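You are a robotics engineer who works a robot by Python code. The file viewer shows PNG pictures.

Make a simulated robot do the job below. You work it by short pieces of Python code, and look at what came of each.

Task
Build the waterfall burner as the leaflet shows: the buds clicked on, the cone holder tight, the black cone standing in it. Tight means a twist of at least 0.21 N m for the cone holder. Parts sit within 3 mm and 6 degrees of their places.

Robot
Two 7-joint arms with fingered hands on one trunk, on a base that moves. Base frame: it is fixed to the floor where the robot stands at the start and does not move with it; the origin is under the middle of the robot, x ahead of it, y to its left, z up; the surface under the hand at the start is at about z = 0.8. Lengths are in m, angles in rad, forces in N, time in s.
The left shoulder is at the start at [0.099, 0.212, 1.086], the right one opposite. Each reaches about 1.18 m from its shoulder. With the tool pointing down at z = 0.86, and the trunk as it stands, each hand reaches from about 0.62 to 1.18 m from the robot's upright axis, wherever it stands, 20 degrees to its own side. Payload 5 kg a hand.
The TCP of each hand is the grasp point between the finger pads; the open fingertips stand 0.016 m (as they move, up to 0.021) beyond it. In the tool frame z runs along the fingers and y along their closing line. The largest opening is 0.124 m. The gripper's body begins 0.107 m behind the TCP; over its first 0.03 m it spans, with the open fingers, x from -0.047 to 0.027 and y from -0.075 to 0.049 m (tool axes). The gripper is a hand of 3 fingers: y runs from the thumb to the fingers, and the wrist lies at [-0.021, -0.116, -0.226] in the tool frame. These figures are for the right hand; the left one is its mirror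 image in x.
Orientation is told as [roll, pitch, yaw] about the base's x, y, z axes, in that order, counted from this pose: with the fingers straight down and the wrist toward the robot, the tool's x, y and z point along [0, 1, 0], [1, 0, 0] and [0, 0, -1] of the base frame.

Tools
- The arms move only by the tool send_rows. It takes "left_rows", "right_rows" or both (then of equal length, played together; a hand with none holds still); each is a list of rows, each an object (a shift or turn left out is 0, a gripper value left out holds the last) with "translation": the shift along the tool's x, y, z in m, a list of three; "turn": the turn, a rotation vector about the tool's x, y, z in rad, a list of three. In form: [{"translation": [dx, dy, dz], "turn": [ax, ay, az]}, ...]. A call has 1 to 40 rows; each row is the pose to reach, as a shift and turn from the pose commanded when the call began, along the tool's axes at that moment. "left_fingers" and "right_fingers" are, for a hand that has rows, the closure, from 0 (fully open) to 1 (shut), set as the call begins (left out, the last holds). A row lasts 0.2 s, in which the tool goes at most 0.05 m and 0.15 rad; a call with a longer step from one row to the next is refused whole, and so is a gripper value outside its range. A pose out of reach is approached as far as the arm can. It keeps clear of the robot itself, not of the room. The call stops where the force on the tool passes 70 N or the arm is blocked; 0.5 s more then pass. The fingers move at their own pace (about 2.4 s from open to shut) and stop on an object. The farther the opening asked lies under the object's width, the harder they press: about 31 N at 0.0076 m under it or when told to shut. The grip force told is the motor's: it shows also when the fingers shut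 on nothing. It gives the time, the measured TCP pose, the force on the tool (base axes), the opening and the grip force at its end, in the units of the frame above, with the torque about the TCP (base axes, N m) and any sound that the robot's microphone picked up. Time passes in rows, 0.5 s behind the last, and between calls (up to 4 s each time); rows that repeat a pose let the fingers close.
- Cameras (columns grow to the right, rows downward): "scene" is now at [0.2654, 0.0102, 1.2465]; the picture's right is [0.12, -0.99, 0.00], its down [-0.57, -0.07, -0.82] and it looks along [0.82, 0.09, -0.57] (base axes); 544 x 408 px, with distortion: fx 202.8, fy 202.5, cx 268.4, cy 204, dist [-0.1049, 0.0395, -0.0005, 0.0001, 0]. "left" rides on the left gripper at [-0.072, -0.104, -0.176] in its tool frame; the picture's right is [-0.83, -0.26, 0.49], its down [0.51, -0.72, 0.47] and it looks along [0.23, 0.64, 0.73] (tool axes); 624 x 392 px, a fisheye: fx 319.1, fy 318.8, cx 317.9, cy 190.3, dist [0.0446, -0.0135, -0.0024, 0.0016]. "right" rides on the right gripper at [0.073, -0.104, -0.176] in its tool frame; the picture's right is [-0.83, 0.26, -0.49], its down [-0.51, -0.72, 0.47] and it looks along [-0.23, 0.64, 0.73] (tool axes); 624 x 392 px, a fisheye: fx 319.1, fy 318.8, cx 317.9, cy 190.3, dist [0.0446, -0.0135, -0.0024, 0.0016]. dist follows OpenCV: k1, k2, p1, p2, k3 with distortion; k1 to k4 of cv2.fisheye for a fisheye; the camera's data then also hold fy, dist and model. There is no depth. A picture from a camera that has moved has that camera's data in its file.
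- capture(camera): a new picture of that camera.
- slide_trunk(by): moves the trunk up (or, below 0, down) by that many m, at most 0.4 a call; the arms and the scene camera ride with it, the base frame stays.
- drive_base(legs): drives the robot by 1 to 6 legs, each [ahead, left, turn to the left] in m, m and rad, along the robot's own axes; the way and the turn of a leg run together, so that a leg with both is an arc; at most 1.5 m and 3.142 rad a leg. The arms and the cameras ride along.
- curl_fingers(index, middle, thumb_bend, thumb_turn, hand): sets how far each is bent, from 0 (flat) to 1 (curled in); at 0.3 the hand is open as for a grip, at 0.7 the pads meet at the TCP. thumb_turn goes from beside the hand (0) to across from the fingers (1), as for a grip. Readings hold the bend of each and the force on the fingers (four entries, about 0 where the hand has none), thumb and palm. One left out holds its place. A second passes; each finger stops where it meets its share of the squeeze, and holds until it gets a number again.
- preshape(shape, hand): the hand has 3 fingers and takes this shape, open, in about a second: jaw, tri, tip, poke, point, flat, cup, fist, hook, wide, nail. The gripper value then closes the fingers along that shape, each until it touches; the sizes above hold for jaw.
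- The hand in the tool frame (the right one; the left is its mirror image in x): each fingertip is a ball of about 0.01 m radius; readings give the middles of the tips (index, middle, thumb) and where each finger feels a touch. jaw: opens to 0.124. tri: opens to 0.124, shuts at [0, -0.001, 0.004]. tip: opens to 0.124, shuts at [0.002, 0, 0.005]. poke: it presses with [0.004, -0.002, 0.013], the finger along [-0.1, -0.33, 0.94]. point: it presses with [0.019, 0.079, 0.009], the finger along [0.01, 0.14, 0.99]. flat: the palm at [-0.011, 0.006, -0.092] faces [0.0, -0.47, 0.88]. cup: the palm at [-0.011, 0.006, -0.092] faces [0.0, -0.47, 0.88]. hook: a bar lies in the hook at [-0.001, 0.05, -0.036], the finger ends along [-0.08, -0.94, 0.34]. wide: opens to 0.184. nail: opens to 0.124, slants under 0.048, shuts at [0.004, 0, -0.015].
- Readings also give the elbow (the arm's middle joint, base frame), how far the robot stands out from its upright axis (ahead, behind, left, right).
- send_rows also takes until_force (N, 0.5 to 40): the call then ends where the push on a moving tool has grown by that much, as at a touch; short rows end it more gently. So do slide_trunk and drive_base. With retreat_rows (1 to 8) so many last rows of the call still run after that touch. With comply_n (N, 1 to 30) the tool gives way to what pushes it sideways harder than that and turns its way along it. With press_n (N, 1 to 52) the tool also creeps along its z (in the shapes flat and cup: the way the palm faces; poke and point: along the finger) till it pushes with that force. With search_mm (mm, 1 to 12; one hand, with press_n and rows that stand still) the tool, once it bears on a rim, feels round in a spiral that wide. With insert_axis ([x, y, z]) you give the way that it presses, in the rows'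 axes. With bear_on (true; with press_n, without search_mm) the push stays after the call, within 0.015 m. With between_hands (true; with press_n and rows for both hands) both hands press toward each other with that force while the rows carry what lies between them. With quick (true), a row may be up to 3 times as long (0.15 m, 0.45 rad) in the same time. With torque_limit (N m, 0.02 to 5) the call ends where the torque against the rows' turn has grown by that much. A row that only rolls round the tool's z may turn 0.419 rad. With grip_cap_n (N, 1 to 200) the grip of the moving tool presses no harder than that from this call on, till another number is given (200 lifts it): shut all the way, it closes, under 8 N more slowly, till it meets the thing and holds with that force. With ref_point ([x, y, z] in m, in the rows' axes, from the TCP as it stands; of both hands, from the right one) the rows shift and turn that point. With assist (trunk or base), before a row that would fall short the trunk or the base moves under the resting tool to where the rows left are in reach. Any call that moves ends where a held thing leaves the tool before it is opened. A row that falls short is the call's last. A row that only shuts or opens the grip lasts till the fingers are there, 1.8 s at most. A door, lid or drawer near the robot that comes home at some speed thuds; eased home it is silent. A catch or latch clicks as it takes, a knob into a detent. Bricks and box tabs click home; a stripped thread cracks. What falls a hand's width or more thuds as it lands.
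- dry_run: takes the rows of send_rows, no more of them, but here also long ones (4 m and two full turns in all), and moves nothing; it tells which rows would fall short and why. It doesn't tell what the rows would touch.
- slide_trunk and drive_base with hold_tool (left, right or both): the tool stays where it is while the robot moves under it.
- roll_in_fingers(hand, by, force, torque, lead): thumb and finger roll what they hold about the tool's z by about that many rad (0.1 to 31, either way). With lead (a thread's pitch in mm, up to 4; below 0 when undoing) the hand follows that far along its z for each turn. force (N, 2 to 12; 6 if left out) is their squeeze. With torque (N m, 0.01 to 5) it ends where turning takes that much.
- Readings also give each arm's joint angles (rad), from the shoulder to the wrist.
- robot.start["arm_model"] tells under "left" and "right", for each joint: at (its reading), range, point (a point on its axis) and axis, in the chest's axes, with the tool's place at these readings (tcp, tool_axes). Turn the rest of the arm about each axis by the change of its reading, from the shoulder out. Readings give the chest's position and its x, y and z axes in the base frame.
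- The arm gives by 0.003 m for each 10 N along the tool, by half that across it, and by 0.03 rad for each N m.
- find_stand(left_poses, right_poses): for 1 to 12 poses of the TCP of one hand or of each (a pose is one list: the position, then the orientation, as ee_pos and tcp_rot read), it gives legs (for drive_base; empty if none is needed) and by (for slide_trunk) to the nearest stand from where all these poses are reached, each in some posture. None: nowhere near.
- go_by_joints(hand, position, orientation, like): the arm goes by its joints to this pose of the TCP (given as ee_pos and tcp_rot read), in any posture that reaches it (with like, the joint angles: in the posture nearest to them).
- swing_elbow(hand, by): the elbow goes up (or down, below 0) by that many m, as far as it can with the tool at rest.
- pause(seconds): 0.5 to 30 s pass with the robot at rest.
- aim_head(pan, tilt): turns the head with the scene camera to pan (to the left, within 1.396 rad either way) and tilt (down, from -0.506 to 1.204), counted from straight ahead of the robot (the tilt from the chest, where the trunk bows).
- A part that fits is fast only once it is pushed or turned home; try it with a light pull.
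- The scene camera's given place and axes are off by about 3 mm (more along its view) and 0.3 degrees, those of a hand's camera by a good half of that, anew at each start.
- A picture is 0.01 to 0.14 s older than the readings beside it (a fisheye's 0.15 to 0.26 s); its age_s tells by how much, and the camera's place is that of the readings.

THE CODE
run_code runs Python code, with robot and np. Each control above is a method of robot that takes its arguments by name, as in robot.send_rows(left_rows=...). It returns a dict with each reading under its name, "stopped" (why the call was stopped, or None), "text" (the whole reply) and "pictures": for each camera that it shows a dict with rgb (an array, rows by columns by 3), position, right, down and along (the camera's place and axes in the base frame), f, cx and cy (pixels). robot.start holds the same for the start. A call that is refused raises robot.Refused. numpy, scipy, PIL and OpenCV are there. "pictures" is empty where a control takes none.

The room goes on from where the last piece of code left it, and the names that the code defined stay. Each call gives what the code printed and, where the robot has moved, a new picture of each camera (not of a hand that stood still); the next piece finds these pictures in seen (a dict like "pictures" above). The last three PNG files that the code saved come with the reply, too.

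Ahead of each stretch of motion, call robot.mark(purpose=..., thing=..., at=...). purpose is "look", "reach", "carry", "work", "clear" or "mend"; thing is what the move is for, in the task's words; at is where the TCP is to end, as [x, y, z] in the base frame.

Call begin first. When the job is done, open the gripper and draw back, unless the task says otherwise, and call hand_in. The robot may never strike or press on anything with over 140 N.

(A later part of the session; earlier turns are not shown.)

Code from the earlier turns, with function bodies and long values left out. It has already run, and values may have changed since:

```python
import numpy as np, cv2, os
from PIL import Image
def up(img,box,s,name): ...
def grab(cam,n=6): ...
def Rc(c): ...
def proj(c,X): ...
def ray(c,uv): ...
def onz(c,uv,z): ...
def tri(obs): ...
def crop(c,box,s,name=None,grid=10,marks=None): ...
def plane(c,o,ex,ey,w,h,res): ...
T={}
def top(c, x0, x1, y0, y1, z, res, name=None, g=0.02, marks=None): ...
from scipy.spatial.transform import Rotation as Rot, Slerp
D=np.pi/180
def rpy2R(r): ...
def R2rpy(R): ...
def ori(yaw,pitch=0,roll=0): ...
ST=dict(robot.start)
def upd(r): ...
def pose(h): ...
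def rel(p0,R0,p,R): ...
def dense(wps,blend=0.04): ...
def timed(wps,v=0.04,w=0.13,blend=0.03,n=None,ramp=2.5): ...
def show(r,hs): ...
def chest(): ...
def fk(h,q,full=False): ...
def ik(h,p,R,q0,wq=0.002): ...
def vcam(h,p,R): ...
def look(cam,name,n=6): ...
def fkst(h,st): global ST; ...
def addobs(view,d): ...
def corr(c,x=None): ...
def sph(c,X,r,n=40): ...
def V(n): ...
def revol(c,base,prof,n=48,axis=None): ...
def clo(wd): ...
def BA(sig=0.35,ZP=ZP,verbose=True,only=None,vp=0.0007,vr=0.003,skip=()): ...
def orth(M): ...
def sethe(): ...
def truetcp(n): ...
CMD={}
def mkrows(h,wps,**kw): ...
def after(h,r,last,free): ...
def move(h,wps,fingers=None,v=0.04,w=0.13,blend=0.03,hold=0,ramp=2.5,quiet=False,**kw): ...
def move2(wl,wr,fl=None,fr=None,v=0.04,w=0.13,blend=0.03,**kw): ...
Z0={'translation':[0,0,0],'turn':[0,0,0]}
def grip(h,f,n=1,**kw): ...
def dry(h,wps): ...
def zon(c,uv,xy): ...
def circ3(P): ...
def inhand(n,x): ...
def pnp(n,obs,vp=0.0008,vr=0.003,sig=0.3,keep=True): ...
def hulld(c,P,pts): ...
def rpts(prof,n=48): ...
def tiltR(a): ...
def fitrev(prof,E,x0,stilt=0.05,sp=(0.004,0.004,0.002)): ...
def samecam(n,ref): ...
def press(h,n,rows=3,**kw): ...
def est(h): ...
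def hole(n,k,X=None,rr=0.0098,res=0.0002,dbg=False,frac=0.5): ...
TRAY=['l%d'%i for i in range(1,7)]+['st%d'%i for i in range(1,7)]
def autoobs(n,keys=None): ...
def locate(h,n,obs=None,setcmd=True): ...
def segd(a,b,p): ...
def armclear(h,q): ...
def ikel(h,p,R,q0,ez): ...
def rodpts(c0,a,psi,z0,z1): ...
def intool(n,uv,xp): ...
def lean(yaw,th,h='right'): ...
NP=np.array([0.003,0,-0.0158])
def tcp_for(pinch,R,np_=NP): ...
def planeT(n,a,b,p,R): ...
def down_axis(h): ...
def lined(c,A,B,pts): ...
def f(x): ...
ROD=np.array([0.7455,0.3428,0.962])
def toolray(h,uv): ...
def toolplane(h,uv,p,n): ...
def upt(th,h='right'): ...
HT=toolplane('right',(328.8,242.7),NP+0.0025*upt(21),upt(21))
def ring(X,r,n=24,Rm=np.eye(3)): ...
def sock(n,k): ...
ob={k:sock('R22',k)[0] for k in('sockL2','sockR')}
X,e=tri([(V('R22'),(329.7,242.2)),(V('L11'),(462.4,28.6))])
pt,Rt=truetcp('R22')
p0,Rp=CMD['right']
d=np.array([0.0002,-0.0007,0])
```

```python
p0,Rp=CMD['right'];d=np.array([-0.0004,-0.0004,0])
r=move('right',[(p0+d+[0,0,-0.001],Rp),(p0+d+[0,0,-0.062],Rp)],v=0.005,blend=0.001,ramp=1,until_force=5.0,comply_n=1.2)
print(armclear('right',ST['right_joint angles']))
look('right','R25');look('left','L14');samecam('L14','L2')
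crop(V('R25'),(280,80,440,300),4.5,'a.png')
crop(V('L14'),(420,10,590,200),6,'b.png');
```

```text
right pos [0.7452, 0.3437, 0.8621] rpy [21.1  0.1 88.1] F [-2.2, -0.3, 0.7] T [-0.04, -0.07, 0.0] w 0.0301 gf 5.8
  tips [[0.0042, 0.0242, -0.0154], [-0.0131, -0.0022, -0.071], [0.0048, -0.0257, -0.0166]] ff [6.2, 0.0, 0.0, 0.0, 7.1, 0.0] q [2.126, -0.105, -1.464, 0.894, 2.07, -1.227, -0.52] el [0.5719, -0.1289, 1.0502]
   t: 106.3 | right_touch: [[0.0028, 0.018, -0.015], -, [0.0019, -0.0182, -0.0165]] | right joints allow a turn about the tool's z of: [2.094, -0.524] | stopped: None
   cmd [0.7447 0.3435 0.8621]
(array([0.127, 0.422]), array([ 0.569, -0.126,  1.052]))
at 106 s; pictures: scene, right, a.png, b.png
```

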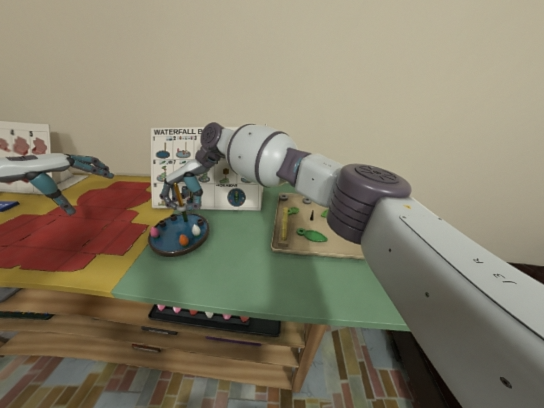

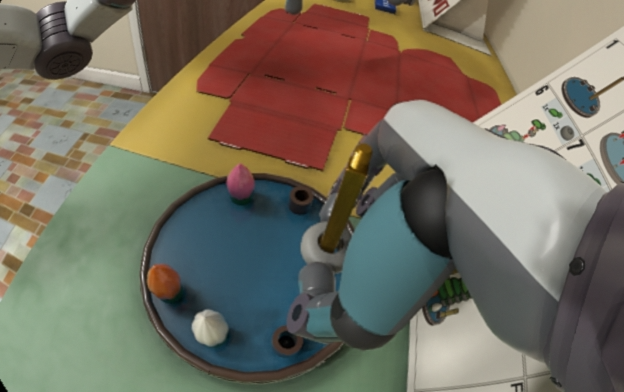

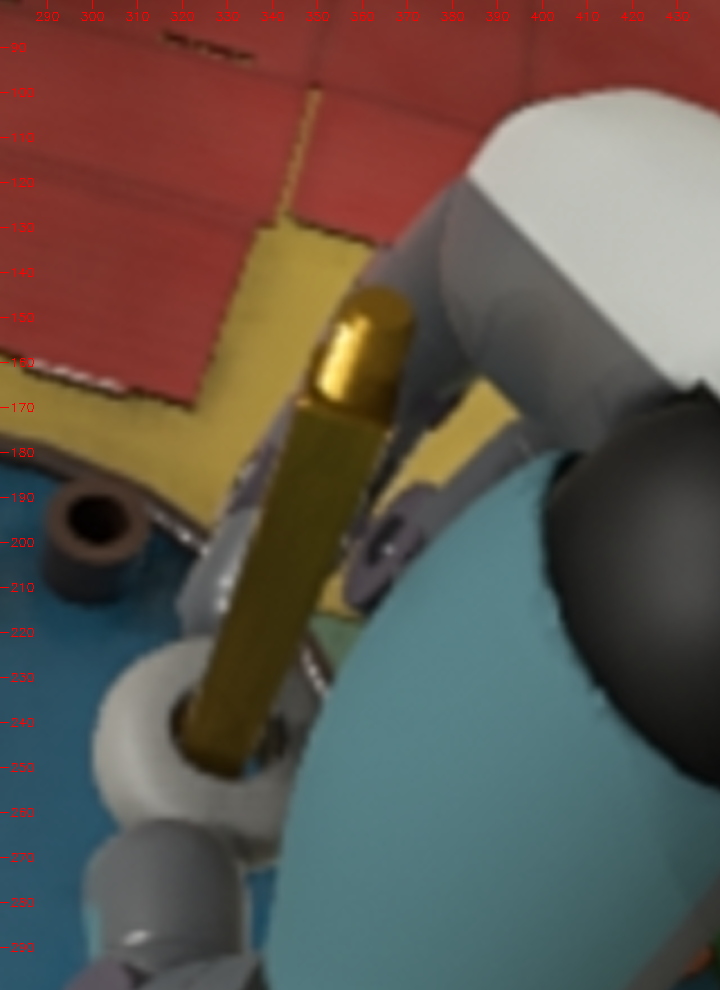

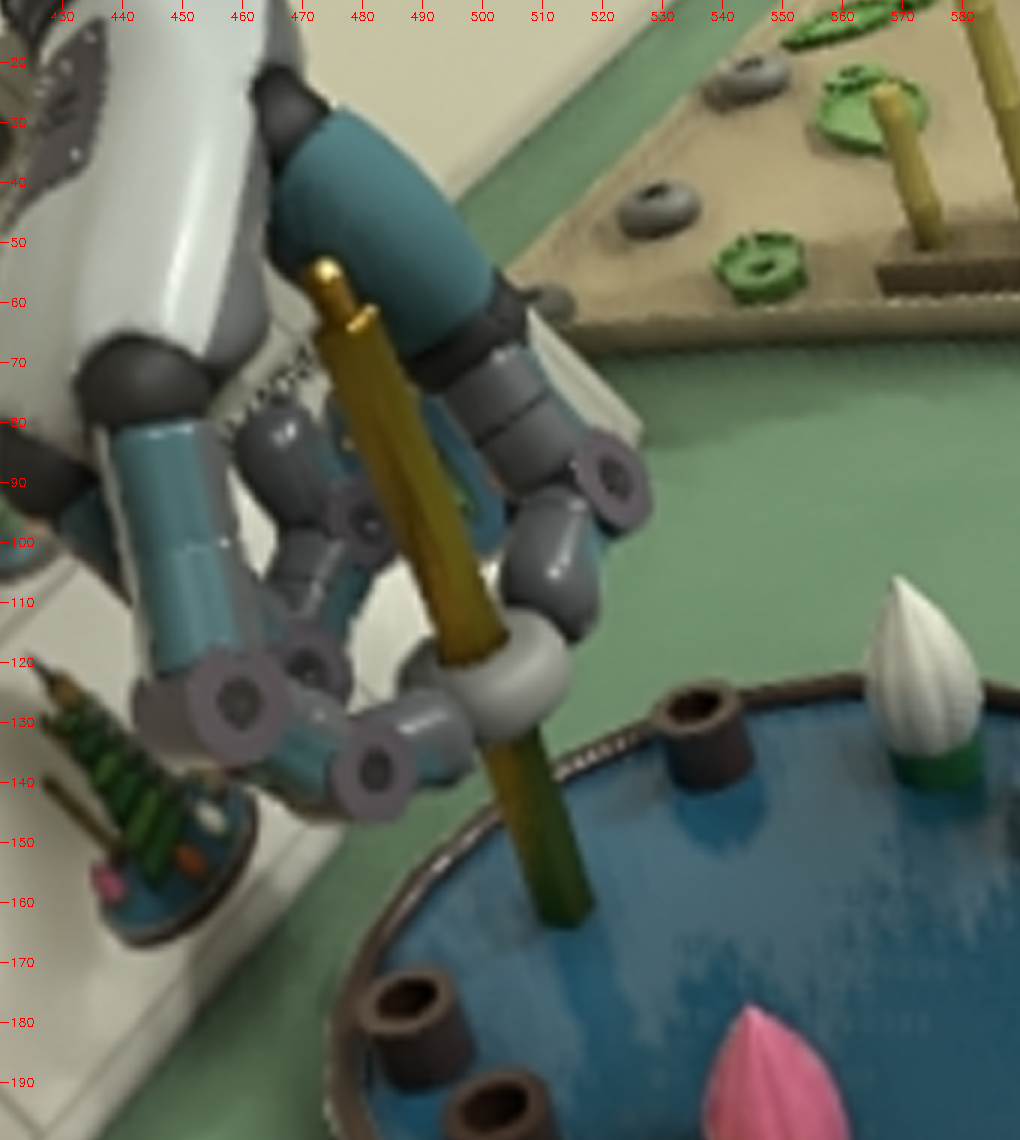

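```python
p0,Rp=CMD['right'];d=np.array([-0.0012,-0.0003,0])
r=move('right',[(p0+d+[0,0,-0.002],Rp),(p0+d+[0,0,-0.036],Rp)],v=0.005,blend=0.001,ramp=1,until_force=4.0,comply_n=1.2)
print(armclear('right',ST['right_joint angles']))
look('left','L15');samecam('L15','L2')
im1=crop(V('L15'),(450,100,570,210),6)
robot.mark(purpose='clear',thing='stone',at=(CMD['right'][0]+[0,0,0.14]).tolist())
r=grip('right',clo(0.040))
look('left','L16');samecam('L16','L2')
Image.fromarray(np.hstack([im1,crop(V('L16'),(450,100,570,210),6)])).save('a.png')
for k in('l1','l2','l3','l4','l5','l6'):
    d_=T[k+'tip']-T[k];print(k,T[k].round(4),np.degrees(np.arctan2(d_[1],d_[0])).round(1),np.linalg.norm(d_[:2]).round(3))
```

```text
right pos [0.7439, 0.3442, 0.8258] rpy [21.1  0.1 88.1] F [-0.3, 0.4, 0.4] T [0.02, 0.0, 0.0] w 0.0301 gf 6.3
  tips [[0.0042, 0.0242, -0.0154], [-0.0131, -0.0022, -0.071], [0.003, -0.026, -0.017]] ff [6.1, 0.1, 0.0, 0.1, 6.4, 0.1] q [2.079, -0.106, -1.466, 0.888, 2.039, -1.208, -0.543] el [0.5684, -0.1251, 1.0248]
   t: 108.5 | right_touch: [[0.0027, 0.0178, -0.0145], -, [0.0017, -0.0178, -0.0157]] | right joints allow a turn about the tool's z of: [2.269, -0.524] | stopped: None
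   cmd [0.7442 0.3433 0.8258]
(array([0.099, 0.432]), array([ 0.568, -0.126,  1.029]))
right pos [0.744, 0.3443, 0.8258] rpy [21.1  0.1 88.1] F [1.2, -0.3, -0.6] T [0.0, 0.0, -0.02] w 0.0395 gf 0.2
  tips [[0.0026, 0.0303, -0.0139], [-0.0132, -0.0038, -0.0589], [0.0035, -0.031, -0.0154]] ff [0.0, 0.0, 0.1, 0.1, 0.0, 0.0] q [2.079, -0.106, -1.466, 0.888, 2.04, -1.208, -0.543] el [0.5697, -0.1247, 1.0305]
   t: 110.0 | left_mean force: [0.16, -0.01, 0.03] | right_mean force: [-0.32, -0.15, -0.02] | right joints allow a turn about the tool's z of: [2.269, -0.524] | stopped: None
l1 [ 0.7077 -0.279   0.81  ] -0.2 0.122
l2 [ 0.8905 -0.1999  0.81  ] 114.6 0.097
l3 [ 0.752  -0.04    0.8101] -107.2 0.08
l4 [ 0.9017 -0.3178  0.81  ] 36.8 0.08
l5 [ 0.7487 -0.2156  0.8101] 34.9 0.063
l6 [0.8524 0.0038 0.81  ] -45.0 0.045
at 110 s; pictures: scene, right, a.png
```

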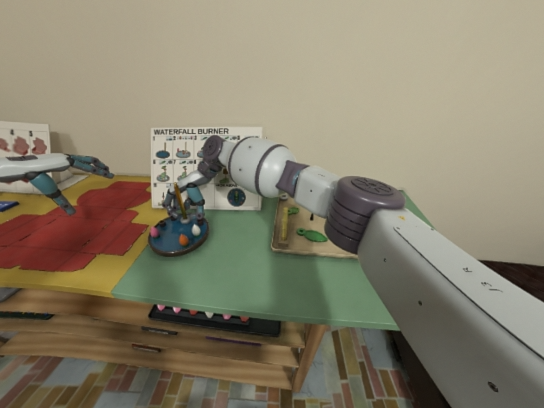

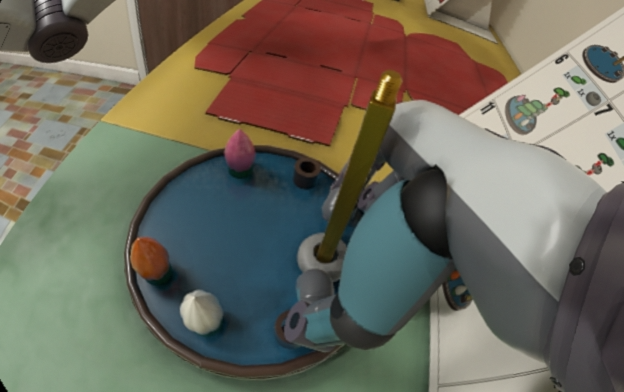

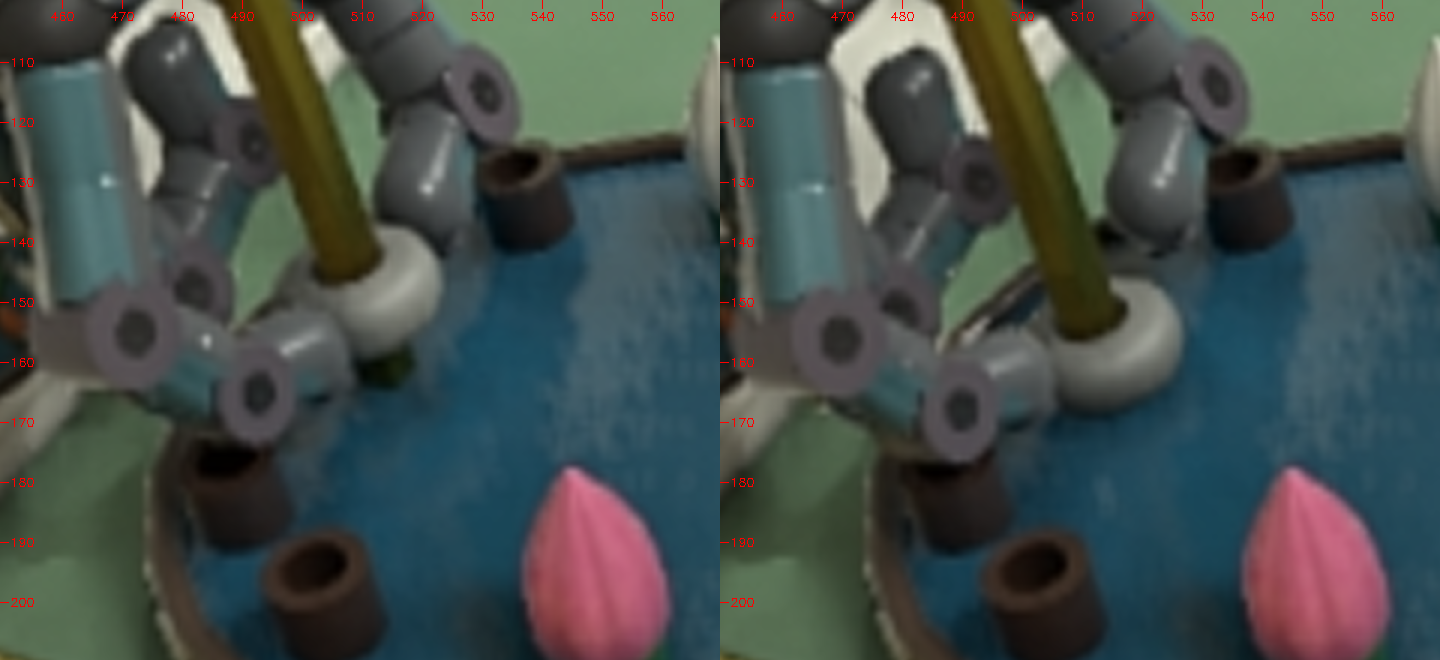

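```python
def W(pinch,yaw,th=21,h='right'):
    R=lean(yaw,th,h);n=NP*([1,1,1] if h=='right' else [-1,1,1]);return (np.asarray(pinch,float)-R@n,R)
def pinch(h,c=None):
    p,R=c or CMD[h];return p+R@(NP*([1,1,1] if h=='right' else [-1,1,1]))
pc=pinch('right')
wps=[W([pc[0]+0.002,pc[1],0.87],88),W([pc[0]+0.003,pc[1],1.0],88),W([0.73,0.12,1.01],30),W([0.72,-0.12,1.0],-35),W([0.7077,-0.279,0.92],-90),W([0.7077,-0.279,0.835],-90)]
print(dry('right',wps+[W([0.7077,-0.279,0.812],-90)]))
rows=mkrows('right',wps);print(len(rows))
print(robot.dry_run(right_rows=rows[:40])['text'])
q=np.array(ST['right_joint angles'])
for p,R in timed([CMD['right']]+wps)[::3]:
    q,e=ik('right',p,R,q);print(q.round(2),round(e,4),armclear('right',q))
```

```text
every row is in reach
right fingertips at the last pose, as now bent (base frame): [[0.709, -0.309, 0.809], [0.678, -0.275, 0.845], [0.708, -0.248, 0.811]]
32
every row is in reach
right fingertips at the last pose, as now bent (base frame): [[0.709, -0.309, 0.832], [0.678, -0.275, 0.868], [0.708, -0.248, 0.834]]
[ 2.09 -0.11 -1.46  0.89  2.04 -1.22 -0.54] 0.0 (array([0.105, 0.428]), array([ 0.568, -0.124,  1.034]))
[ 2.2  -0.12 -1.41  0.87  2.09 -1.3  -0.48] 0.0 (array([0.179, 0.378]), array([ 0.57 , -0.121,  1.09 ]))
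[ 2.27  0.12 -1.44  1.22  2.02 -1.12 -0.09] 0.0 (array([0.231, 0.547]), array([ 0.577, -0.233,  1.122]))
[ 2.35  0.38 -1.53  1.59  1.79 -0.93  0.44] 0.0 (array([0.257, 0.842]), array([ 0.552, -0.355,  1.15 ]))
[ 2.41  0.57 -1.58  1.85  1.47 -0.94  1.01] 0.0 (array([0.269, 1.   ]), array([ 0.512, -0.441,  1.168]))
[ 2.44  0.71 -1.6   2.03  1.23 -1.1   1.47] 0.0 (array([0.289, 1.   ]), array([ 0.474, -0.497,  1.173]))
[ 2.47  0.81 -1.63  2.14  1.11 -1.32  1.83] 0.0 (array([0.31, 1.  ]), array([ 0.443, -0.533,  1.176]))
[ 2.49  0.87 -1.66  2.19  1.06 -1.56  2.13] 0.0 (array([0.319, 1.   ]), array([ 0.423, -0.554,  1.176]))
[ 2.46  0.88 -1.71  2.2   1.05 -1.77  2.44] 0.0 (array([0.296, 1.   ]), array([ 0.422, -0.558,  1.164]))
[ 2.41  0.89 -1.74  2.14  1.09 -1.94  2.73] 0.0 (array([0.27, 1.  ]), array([ 0.422, -0.561,  1.146]))
[ 2.3   0.89 -1.81  2.11  1.01 -1.91  2.87] 0.0 (array([0.221, 1.   ]), array([ 0.428, -0.56 ,  1.106]))
at 110 s; pictures: scene
```

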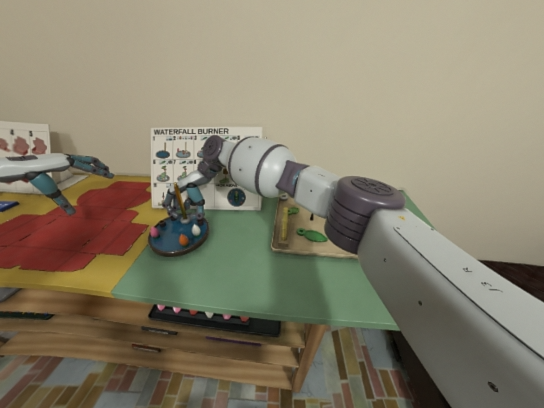

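```python
robot.mark(purpose='reach',thing='largest leaf',at=wps[-1][0].tolist())
r=move('right',wps,fingers=clo(0.039),blend=0.025)
locate('right','R26')
def leafpose(n,k,X=None,z=None,name=None,L=None,ang=None):
    # square hole: centre and turn (mod 90) from a rectified top view
    c=V(n);X=(T[k] if X is None else X).copy()
    o=hole(n,k,X=X);X=onz(c,o[0],X[2]);res=0.0001;hw=0.016
    im=plane(c,[X[0]+hw,X[1]+hw,X[2]],[0,-1,0],[-1,0,0],2*hw+res/2,2*hw+res/2,res)
    return X,im
X,im=leafpose('R26','l1');print(X,T['l1'],pinch('right'))
top(V('R26'),0.68,0.84,-0.33,-0.23,0.8085,0.00016,'a.png',marks=[X]);
```

```text
right pos [0.7109, -0.2791, 0.8182] rpy [ 21.2   0.  -89.8] F [-0.2, -0.3, -0.2] T [0.0, -0.02, -0.01] w 0.0395 gf 0.0
  tips [[0.0026, 0.0303, -0.0139], [-0.0133, -0.0046, -0.0568], [0.0035, -0.031, -0.0154]] ff [0.0, 0.0, 0.1, 0.0, 0.1, 0.0] q [2.47, 0.841, -2.042, 2.114, 1.079, -1.782, 2.95] el [0.4318, -0.5475, 1.1602]
   t: 116.9 | right joints allow a turn about the tool's z of: [0.175, -2.094] | stopped: None
   cmd [ 0.7106 -0.279   0.8192]
['l2', 'l4', 'st3', 'st4']
R26 dx [ 0.47  0.63 -0.76] [ 0.2   0.1  -0.09] res [ 0.1 -0.2 -0.3  0.1 -0.5 -0.   0.5  0.3]
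true [ 0.711  -0.2788  0.8174] [ 21.22   0.16 -89.83] est [ 0.7109 -0.2796  0.8181] [ 2.117e+01 -1.000e-02 -8.980e+01] cmd [ 0.7106 -0.279   0.8192] [ 21.   0. -90.]
[ 0.70827445 -0.2749495   0.80996056] [ 0.70774192 -0.27897683  0.80996056] [ 0.70805889 -0.27885238  0.83318217]
at 117 s; pictures: scene, right, a.png
```

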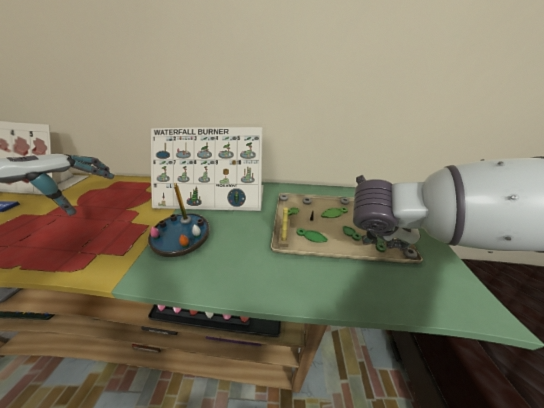

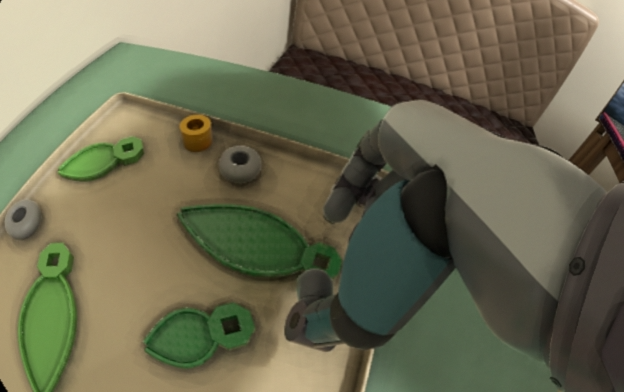

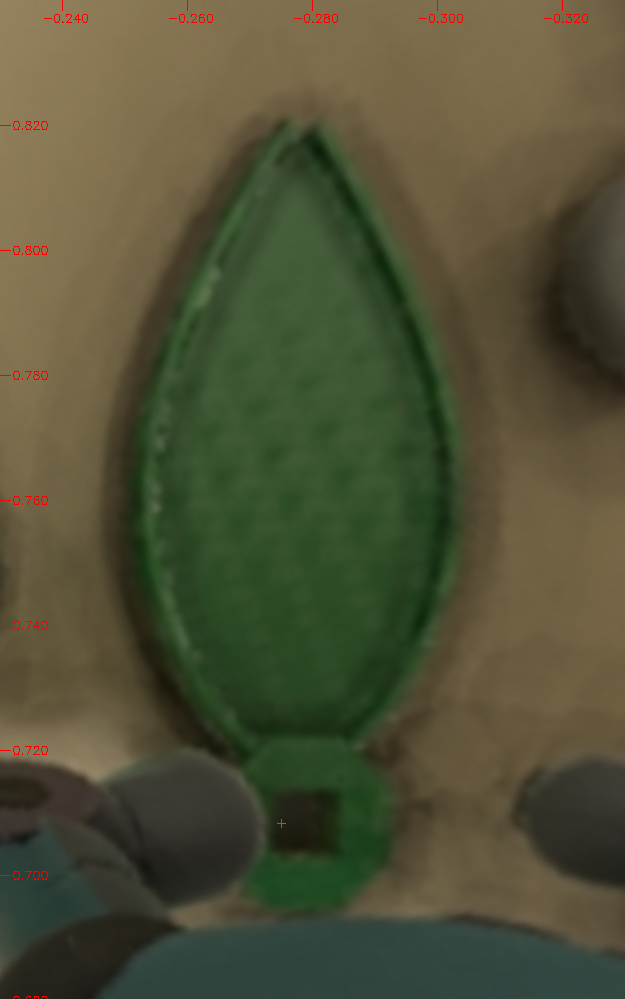

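```python
TRAY.remove('l1')
def take(h,target,cap,zfloor=0.8135,press=3):
    pc=pinch(h);p0,Rp=CMD[h];d=np.r_[np.asarray(target)[:2]-pc[:2],0];dz=pc[2]-zfloor
    r=move(h,[(p0+d+[0,0,-min(0.006,dz/3)],Rp),(p0+d+[0,0,-dz-0.006],Rp)],v=0.005,blend=0.002,ramp=1,until_force=2.5)
    print('pinch',pinch(h,est(h)).round(4))
    return r
def shut(h,cap,press=3):
    r=upd(robot.send_rows(**{h+'_rows':[Z0]*3,h+'_fingers':1.0},grip_cap_n=cap,press_n=press,insert_axis=down_axis(h)));after(h,r,CMD[h],False);show(r,[h]);return r
robot.mark(purpose='reach',thing='largest leaf',at=W([0.7084,-0.2788,0.8135],-90)[0].tolist())
r=take('right',[0.7086,-0.2788],9)
look('right','R27',4)
if pinch('right',est('right'))[2]<0.817:
    r=shut('right',9)
look('right','R28',4)
Image.fromarray(np.hstack([crop(V(n),(270,190,370,310),7) for n in('R27','R28')])).save('a.png')
```

```text
right pos [0.7106, -0.278, 0.7986] rpy [ 21.1   0.  -89.8] F [0.1, 0.0, 1.1] T [0.02, 0.02, 0.01] w 0.0395 gf 0.1
  tips [[0.0042, 0.0293, -0.0141], [-0.0133, -0.0046, -0.0568], [0.0035, -0.031, -0.0154]] ff [0.4, 0.0, 0.0, 0.0, 0.1, 0.0] q [2.433, 0.834, -2.042, 2.105, 1.052, -1.773, 2.964] el [0.4405, -0.5467, 1.1482]
   t: 118.7 | right_touch: [[-0.0033, 0.0231, -0.0055], -, -] | right joints allow a turn about the tool's z of: [0.175, -2.269] | stopped in row 7 (right hand): the force on the tool changed by as much as was asked; the commanded pose now lies on the row's line, as far along as the tool got | stopped: stopped in row 7 (right hand): the force on the tool changed by as much as was asked; the commanded pose now lies on the row's line, as far along as the tool got
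   cmd [ 0.7109 -0.278   0.7989]
pinch [ 0.708  -0.278   0.8147]
right pos [0.7104, -0.2785, 0.7982] rpy [ 21.2   0.1 -89.8] F [-0.6, 0.7, 3.7] T [0.04, 0.0, 0.02] w 0.0208 gf 8.7
  tips [[0.0051, 0.0185, -0.0142], [-0.0134, -0.0042, -0.07], [0.0031, -0.0228, -0.0178]] ff [9.1, 0.1, 0.0, 0.1, 10.1, 0.0] q [2.431, 0.836, -2.042, 2.105, 1.049, -1.773, 2.964] el [0.4381, -0.5441, 1.1442]
   t: 120.9 | left_mean force: [-0.05, -0.12, 0.46] | right_mean force: [-0.52, 0.38, 3.6] | right_touch: [[0.0021, 0.0127, -0.0102], -, [0.0007, -0.0165, -0.0098]] | right joints allow a turn about the tool's z of: [0.175, -2.269] | stopped: None
at 121 s; pictures: scene, right, a.png
```

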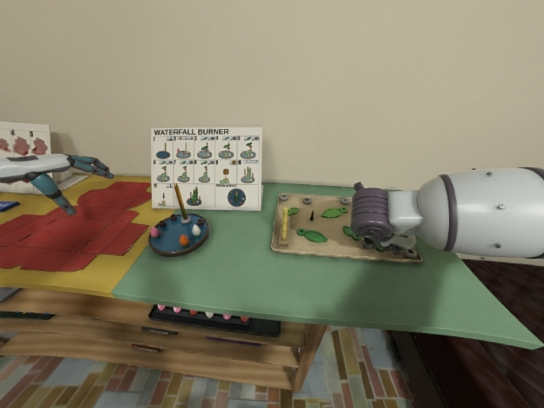

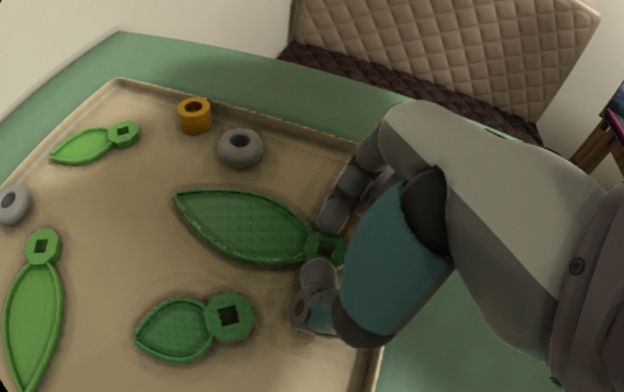

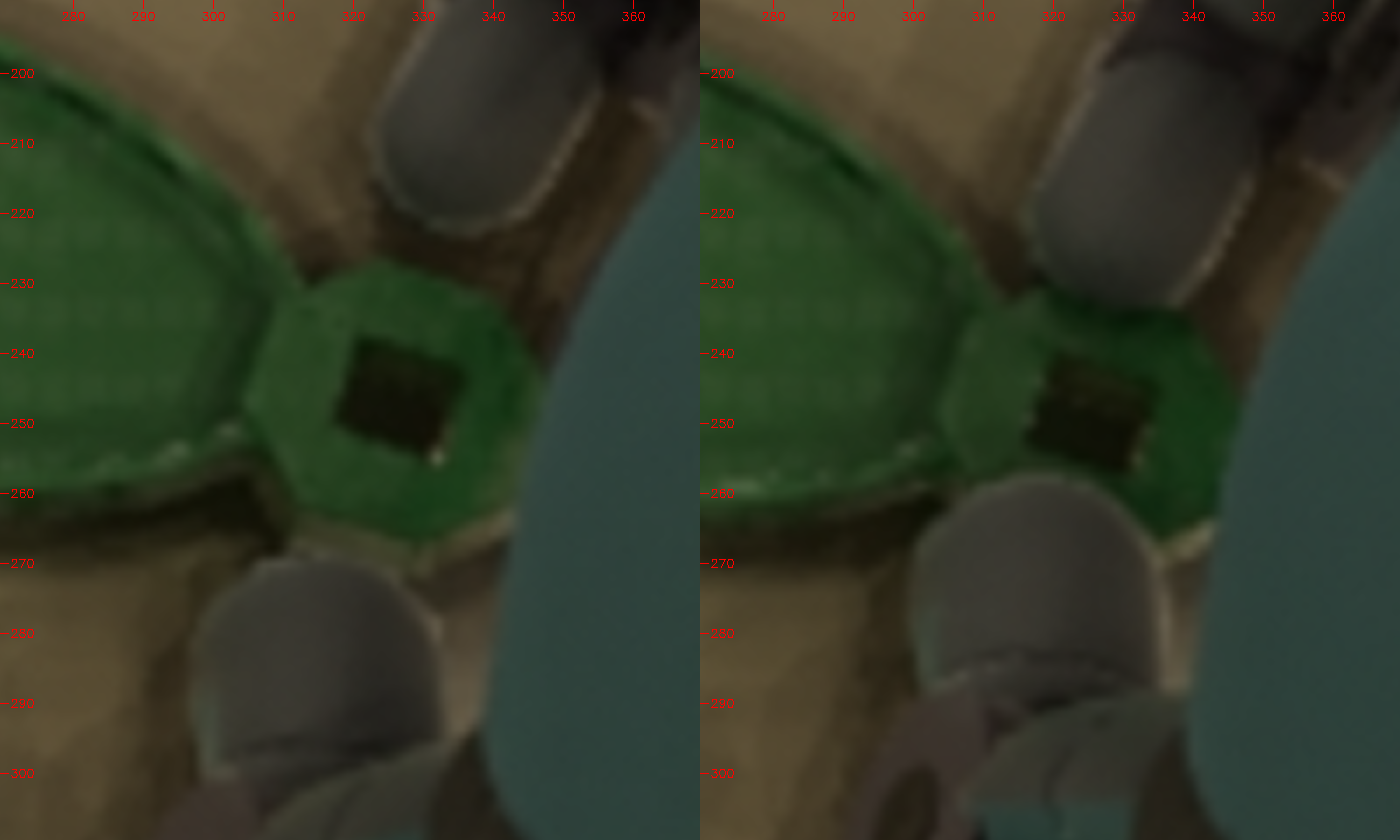

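```python
p0,Rp=CMD['right']
robot.mark(purpose='carry',thing='largest leaf',at=[0.741,0.343,0.98])
r=move('right',[(p0+[0,0,0.035],Rp)],v=0.008,ramp=1.5)
look('right','R29',4)
Image.fromarray(np.vstack([crop(V(n),(160,170,370,290),6) for n in('R28','R29')])).save('a.png')
```

```text
right pos [0.7111, -0.2796, 0.8322] rpy [ 21.2   0.  -89.8] F [0.7, 0.0, 0.0] T [-0.01, -0.01, 0.01] w 0.0203 gf 4.0
  tips [[0.0051, 0.0185, -0.0142], [-0.0126, -0.0026, -0.0684], [0.0032, -0.0227, -0.0163]] ff [3.7, 0.0, 0.1, 0.0, 4.1, 0.1] q [2.466, 0.848, -2.016, 2.114, 1.086, -1.799, 2.934] el [0.4301, -0.5499, 1.1632]
   t: 122.6 | right_touch: [[0.0005, 0.0116, -0.0077], -, [-0.0024, -0.0161, -0.007]] | right joints allow a turn about the tool's z of: [0.175, -2.269] | stopped: None
   cmd [ 0.7107 -0.2787  0.8333]
at 123 s; pictures: scene, right, a.png
```

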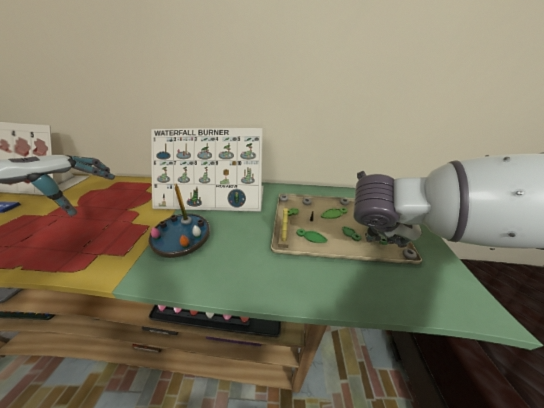

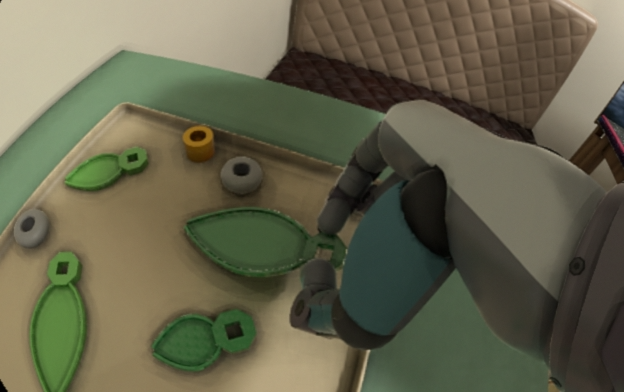

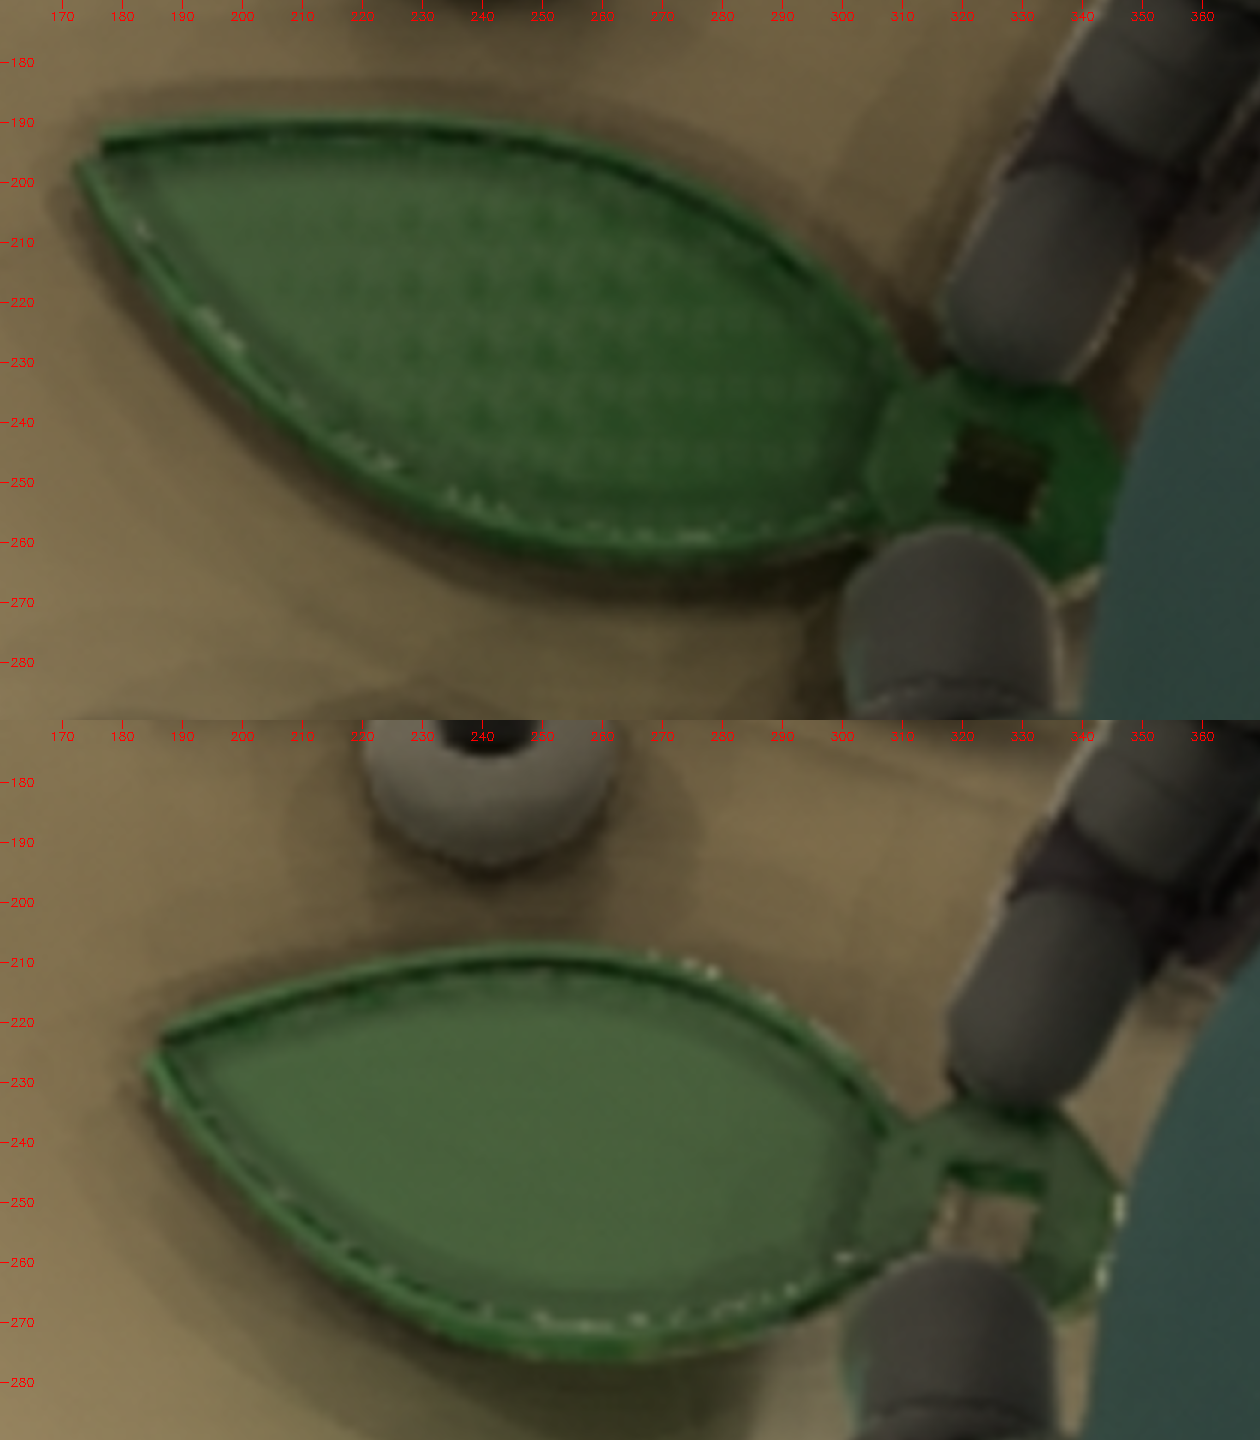

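```python
def lean(yaw,th,h='right',pit=0): return ori(yaw)@Rot.from_rotvec([pit*D,0,0]).as_matrix()@Rot.from_rotvec([0,th*D*(1 if h=='right' else -1),0]).as_matrix()
def W(pinch,yaw,th=21,h='right',pit=0):
    R=lean(yaw,th,h,pit);n=NP*([1,1,1] if h=='right' else [-1,1,1]);return (np.asarray(pinch,float)-R@n,R)
p0,Rp=CMD['right']
robot.mark(purpose='mend',thing='largest leaf',at=(p0+[0,0,-0.032]).tolist())
r=move('right',[(p0+[0,0,-0.0315],Rp)],v=0.008,ramp=1.5)
r=grip('right',clo(0.039))
pc=pinch('right');print(pc)
w=[W(pc+[0,0,0.006],-90,0,pit=-3)]
print(dry('right',w))
r=move('right',w,w=0.12)
locate('right','R30')
top(V('R30'),0.68,0.84,-0.33,-0.23,0.8095,0.00016,'a.png',marks=[pinch('right')]);print(pinch('right'))
```

```text
right pos [0.712, -0.2783, 0.803] rpy [ 21.2   0.1 -89.8] F [-0.1, 0.3, 0.4] T [-0.02, -0.02, 0.0] w 0.0204 gf 3.2
  tips [[0.0051, 0.0185, -0.0142], [-0.0126, -0.0026, -0.0684], [0.0032, -0.0227, -0.0163]] ff [3.8, 0.0, 0.0, 0.0, 4.2, 0.0] q [2.417, 0.841, -2.023, 2.101, 1.044, -1.78, 2.955] el [0.4389, -0.5478, 1.1478]
   t: 124.1 | right_touch: [[0.0001, 0.0121, -0.0076], -, [-0.0016, -0.0162, -0.0065]] | right joints allow a turn about the tool's z of: [0.175, -2.269] | stopped: None
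   cmd [ 0.7107 -0.2787  0.8018]
right pos [0.7118, -0.2785, 0.8026] rpy [ 21.2   0.  -89.8] F [0.4, 0.1, 1.0] T [-0.01, 0.01, 0.01] w 0.0384 gf 0.0
  tips [[0.0035, 0.029, -0.0141], [-0.0128, -0.0036, -0.0575], [0.0032, -0.0308, -0.0155]] ff [0.1, 0.0, 0.1, 0.0, 0.1, 0.0] q [2.417, 0.84, -2.025, 2.101, 1.044, -1.782, 2.955] el [0.4389, -0.5478, 1.1478]
   t: 125.5 | left_mean force: [-0.1, -0.12, -0.13] | right_mean force: [0.08, -0.01, 0.36] | right joints allow a turn about the tool's z of: [0.175, -2.269] | stopped: None
[ 0.70782044 -0.27875571  0.81765908]
every row is in reach
right fingertips at the last pose, as now bent (base frame): [[0.71, -0.309, 0.823], [0.693, -0.272, 0.865], [0.709, -0.249, 0.822]]
right pos [0.7044, -0.281, 0.809] rpy [ -0.1  -3.  -90.2] F [-0.5, 0.2, 0.8] T [0.03, 0.0, -0.03] w 0.0384 gf 0.1
  tips [[0.0035, 0.029, -0.0141], [-0.0126, -0.0042, -0.0576], [0.0032, -0.0308, -0.0155]] ff [0.1, 0.0, 0.0, 0.0, 0.0, 0.1] q [2.45, 0.749, -2.012, 1.911, 1.353, -1.888, 2.683] el [0.4644, -0.5149, 1.1623]
   t: 127.2 | right joints allow a turn about the tool's z of: [0.349, -5.411] | stopped: None
   cmd [ 0.7048 -0.2796  0.8079]
['l5']
R30 dx [-0.87  1.26 -0.8 ] [0.21 0.15 0.  ] res [-0.1  0.2]
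true [ 0.7055 -0.2795  0.81  ] [-5.000e-02 -2.750e+00 -9.016e+01] est [ 0.7045 -0.2802  0.8082] [-6.000e-02 -2.990e+00 -9.025e+01] cmd [ 0.7048 -0.2796  0.8079] [  0.  -3. -90.]
[ 0.70849728 -0.27875035  0.82582568]
at 127 s; pictures: scene, right, a.png
```

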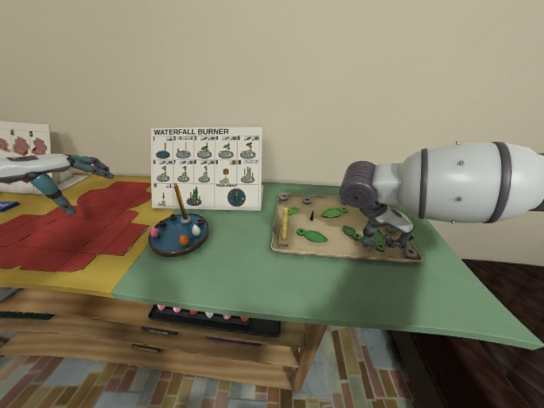

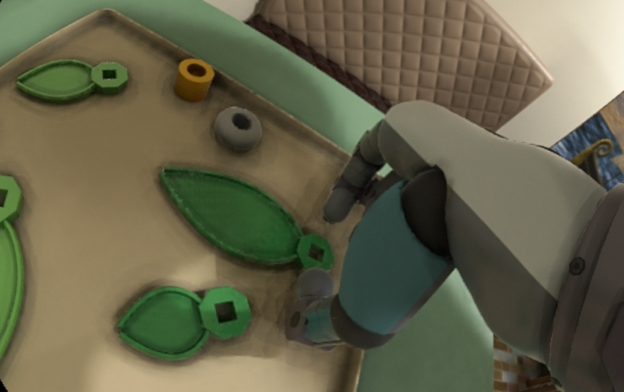

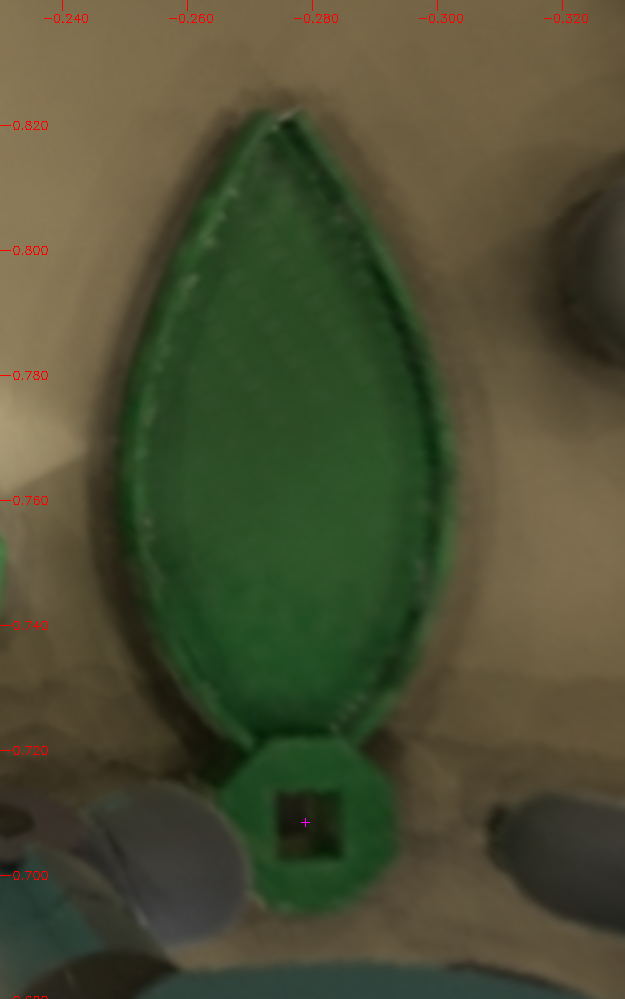

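```python
def take(h,target,R=None,zfloor=0.8125):
    pc=pinch(h);p0,Rp=CMD[h];R=Rp if R is None else R;n=NP*([1,1,1] if h=='right' else [-1,1,1])
    dz=pc[2]-zfloor
    a=np.r_[np.asarray(target)[:2],pc[2]-min(0.006,dz/3)]-R@n;b=np.r_[np.asarray(target)[:2],zfloor-0.006]-R@n
    r=move(h,[(a,R),(b,R)],v=0.005,w=0.04,blend=0.002,ramp=1,until_force=2.5)
    print('pinch',pinch(h,est(h)).round(4));return r
r=take('right',[0.7082,-0.2794],lean(-87.8,0,pit=-3))
if pinch('right',est('right'))[2]<0.817:
    r=shut('right',6)
    look('right','R31',4)
    p0,Rp=CMD['right']
    robot.mark(purpose='carry',thing='largest leaf',at=[0.741,0.343,0.98])
    r=move('right',[(p0+[0,0,0.025],Rp)],v=0.008,ramp=1.5)
    look('right','R32',4)
    Image.fromarray(np.vstack([crop(V(n),(150,150,370,290),5.5) for n in('R31','R32')])).save('a.png')
```

```text
right pos [0.7061, -0.2795, 0.8002] rpy [ -0.1  -2.9 -87.9] F [0.1, 0.0, 1.4] T [0.05, -0.02, -0.01] w 0.0398 gf 0.1
  tips [[0.0035, 0.0303, -0.0151], [-0.0126, -0.0042, -0.0576], [0.0024, -0.0295, -0.0166]] ff [0.0, 0.0, 0.1, 0.1, 0.7, 0.0] q [2.438, 0.752, -2.016, 1.92, 1.319, -1.869, 2.656] el [0.4683, -0.5141, 1.1575]
   t: 128.6 | right_touch: [-, -, [0.0032, -0.0313, -0.0056]] | right joints allow a turn about the tool's z of: [0.349, -5.411] | stopped in row 5 (right hand): the force on the tool changed by as much as was asked; the commanded pose now lies on the row's line, as far along as the tool got | stopped: stopped in row 5 (right hand): the force on the tool changed by as much as was asked; the commanded pose now lies on the row's line, as far along as the tool got
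   cmd [ 0.7059 -0.279   0.7993]
pinch [ 0.7089 -0.2781  0.815 ]
right pos [0.7051, -0.2793, 0.7993] rpy [  0.1  -3.  -87.9] F [0.4, -1.1, 2.4] T [0.03, 0.01, -0.02] w 0.0222 gf 6.0
  tips [[0.0053, 0.02, -0.015], [-0.0131, -0.0048, -0.0703], [0.0032, -0.0229, -0.0171]] ff [5.6, 0.0, 0.0, 0.0, 4.7, 0.0] q [2.436, 0.754, -2.016, 1.92, 1.318, -1.871, 2.656] el [0.4612, -0.5156, 1.1576]
   t: 130.9 | left_mean force: [0.12, -0.3, -0.17] | right_mean force: [-0.32, -0.39, 2.89] | right_touch: [[0.0037, 0.0127, -0.0115], -, [0.0019, -0.0149, -0.0122]] | right joints allow a turn about the tool's z of: [0.349, -5.411] | stopped: None
right pos [0.7052, -0.2803, 0.8238] rpy [  0.1  -3.  -87.9] F [-0.5, 0.2, -0.2] T [-0.02, 0.04, -0.03] w 0.0215 gf 5.7
  tips [[0.005, 0.0207, -0.0137], [-0.0128, -0.0043, -0.0716], [0.0032, -0.0229, -0.0171]] ff [3.8, 0.1, 0.0, 0.0, 3.7, 0.0] q [2.534, 0.74, -2.073, 1.93, 1.381, -1.852, 2.649] el [0.4602, -0.5099, 1.1876]
   t: 132.4 | right_touch: [[0.0003, 0.0128, -0.0069], -, [-0.0004, -0.0151, -0.0073]] | right joints allow a turn about the tool's z of: [0.349, -5.411] | stopped: None
   cmd [ 0.705  -0.2797  0.8233]
at 132 s; pictures: scene, right, a.png
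```

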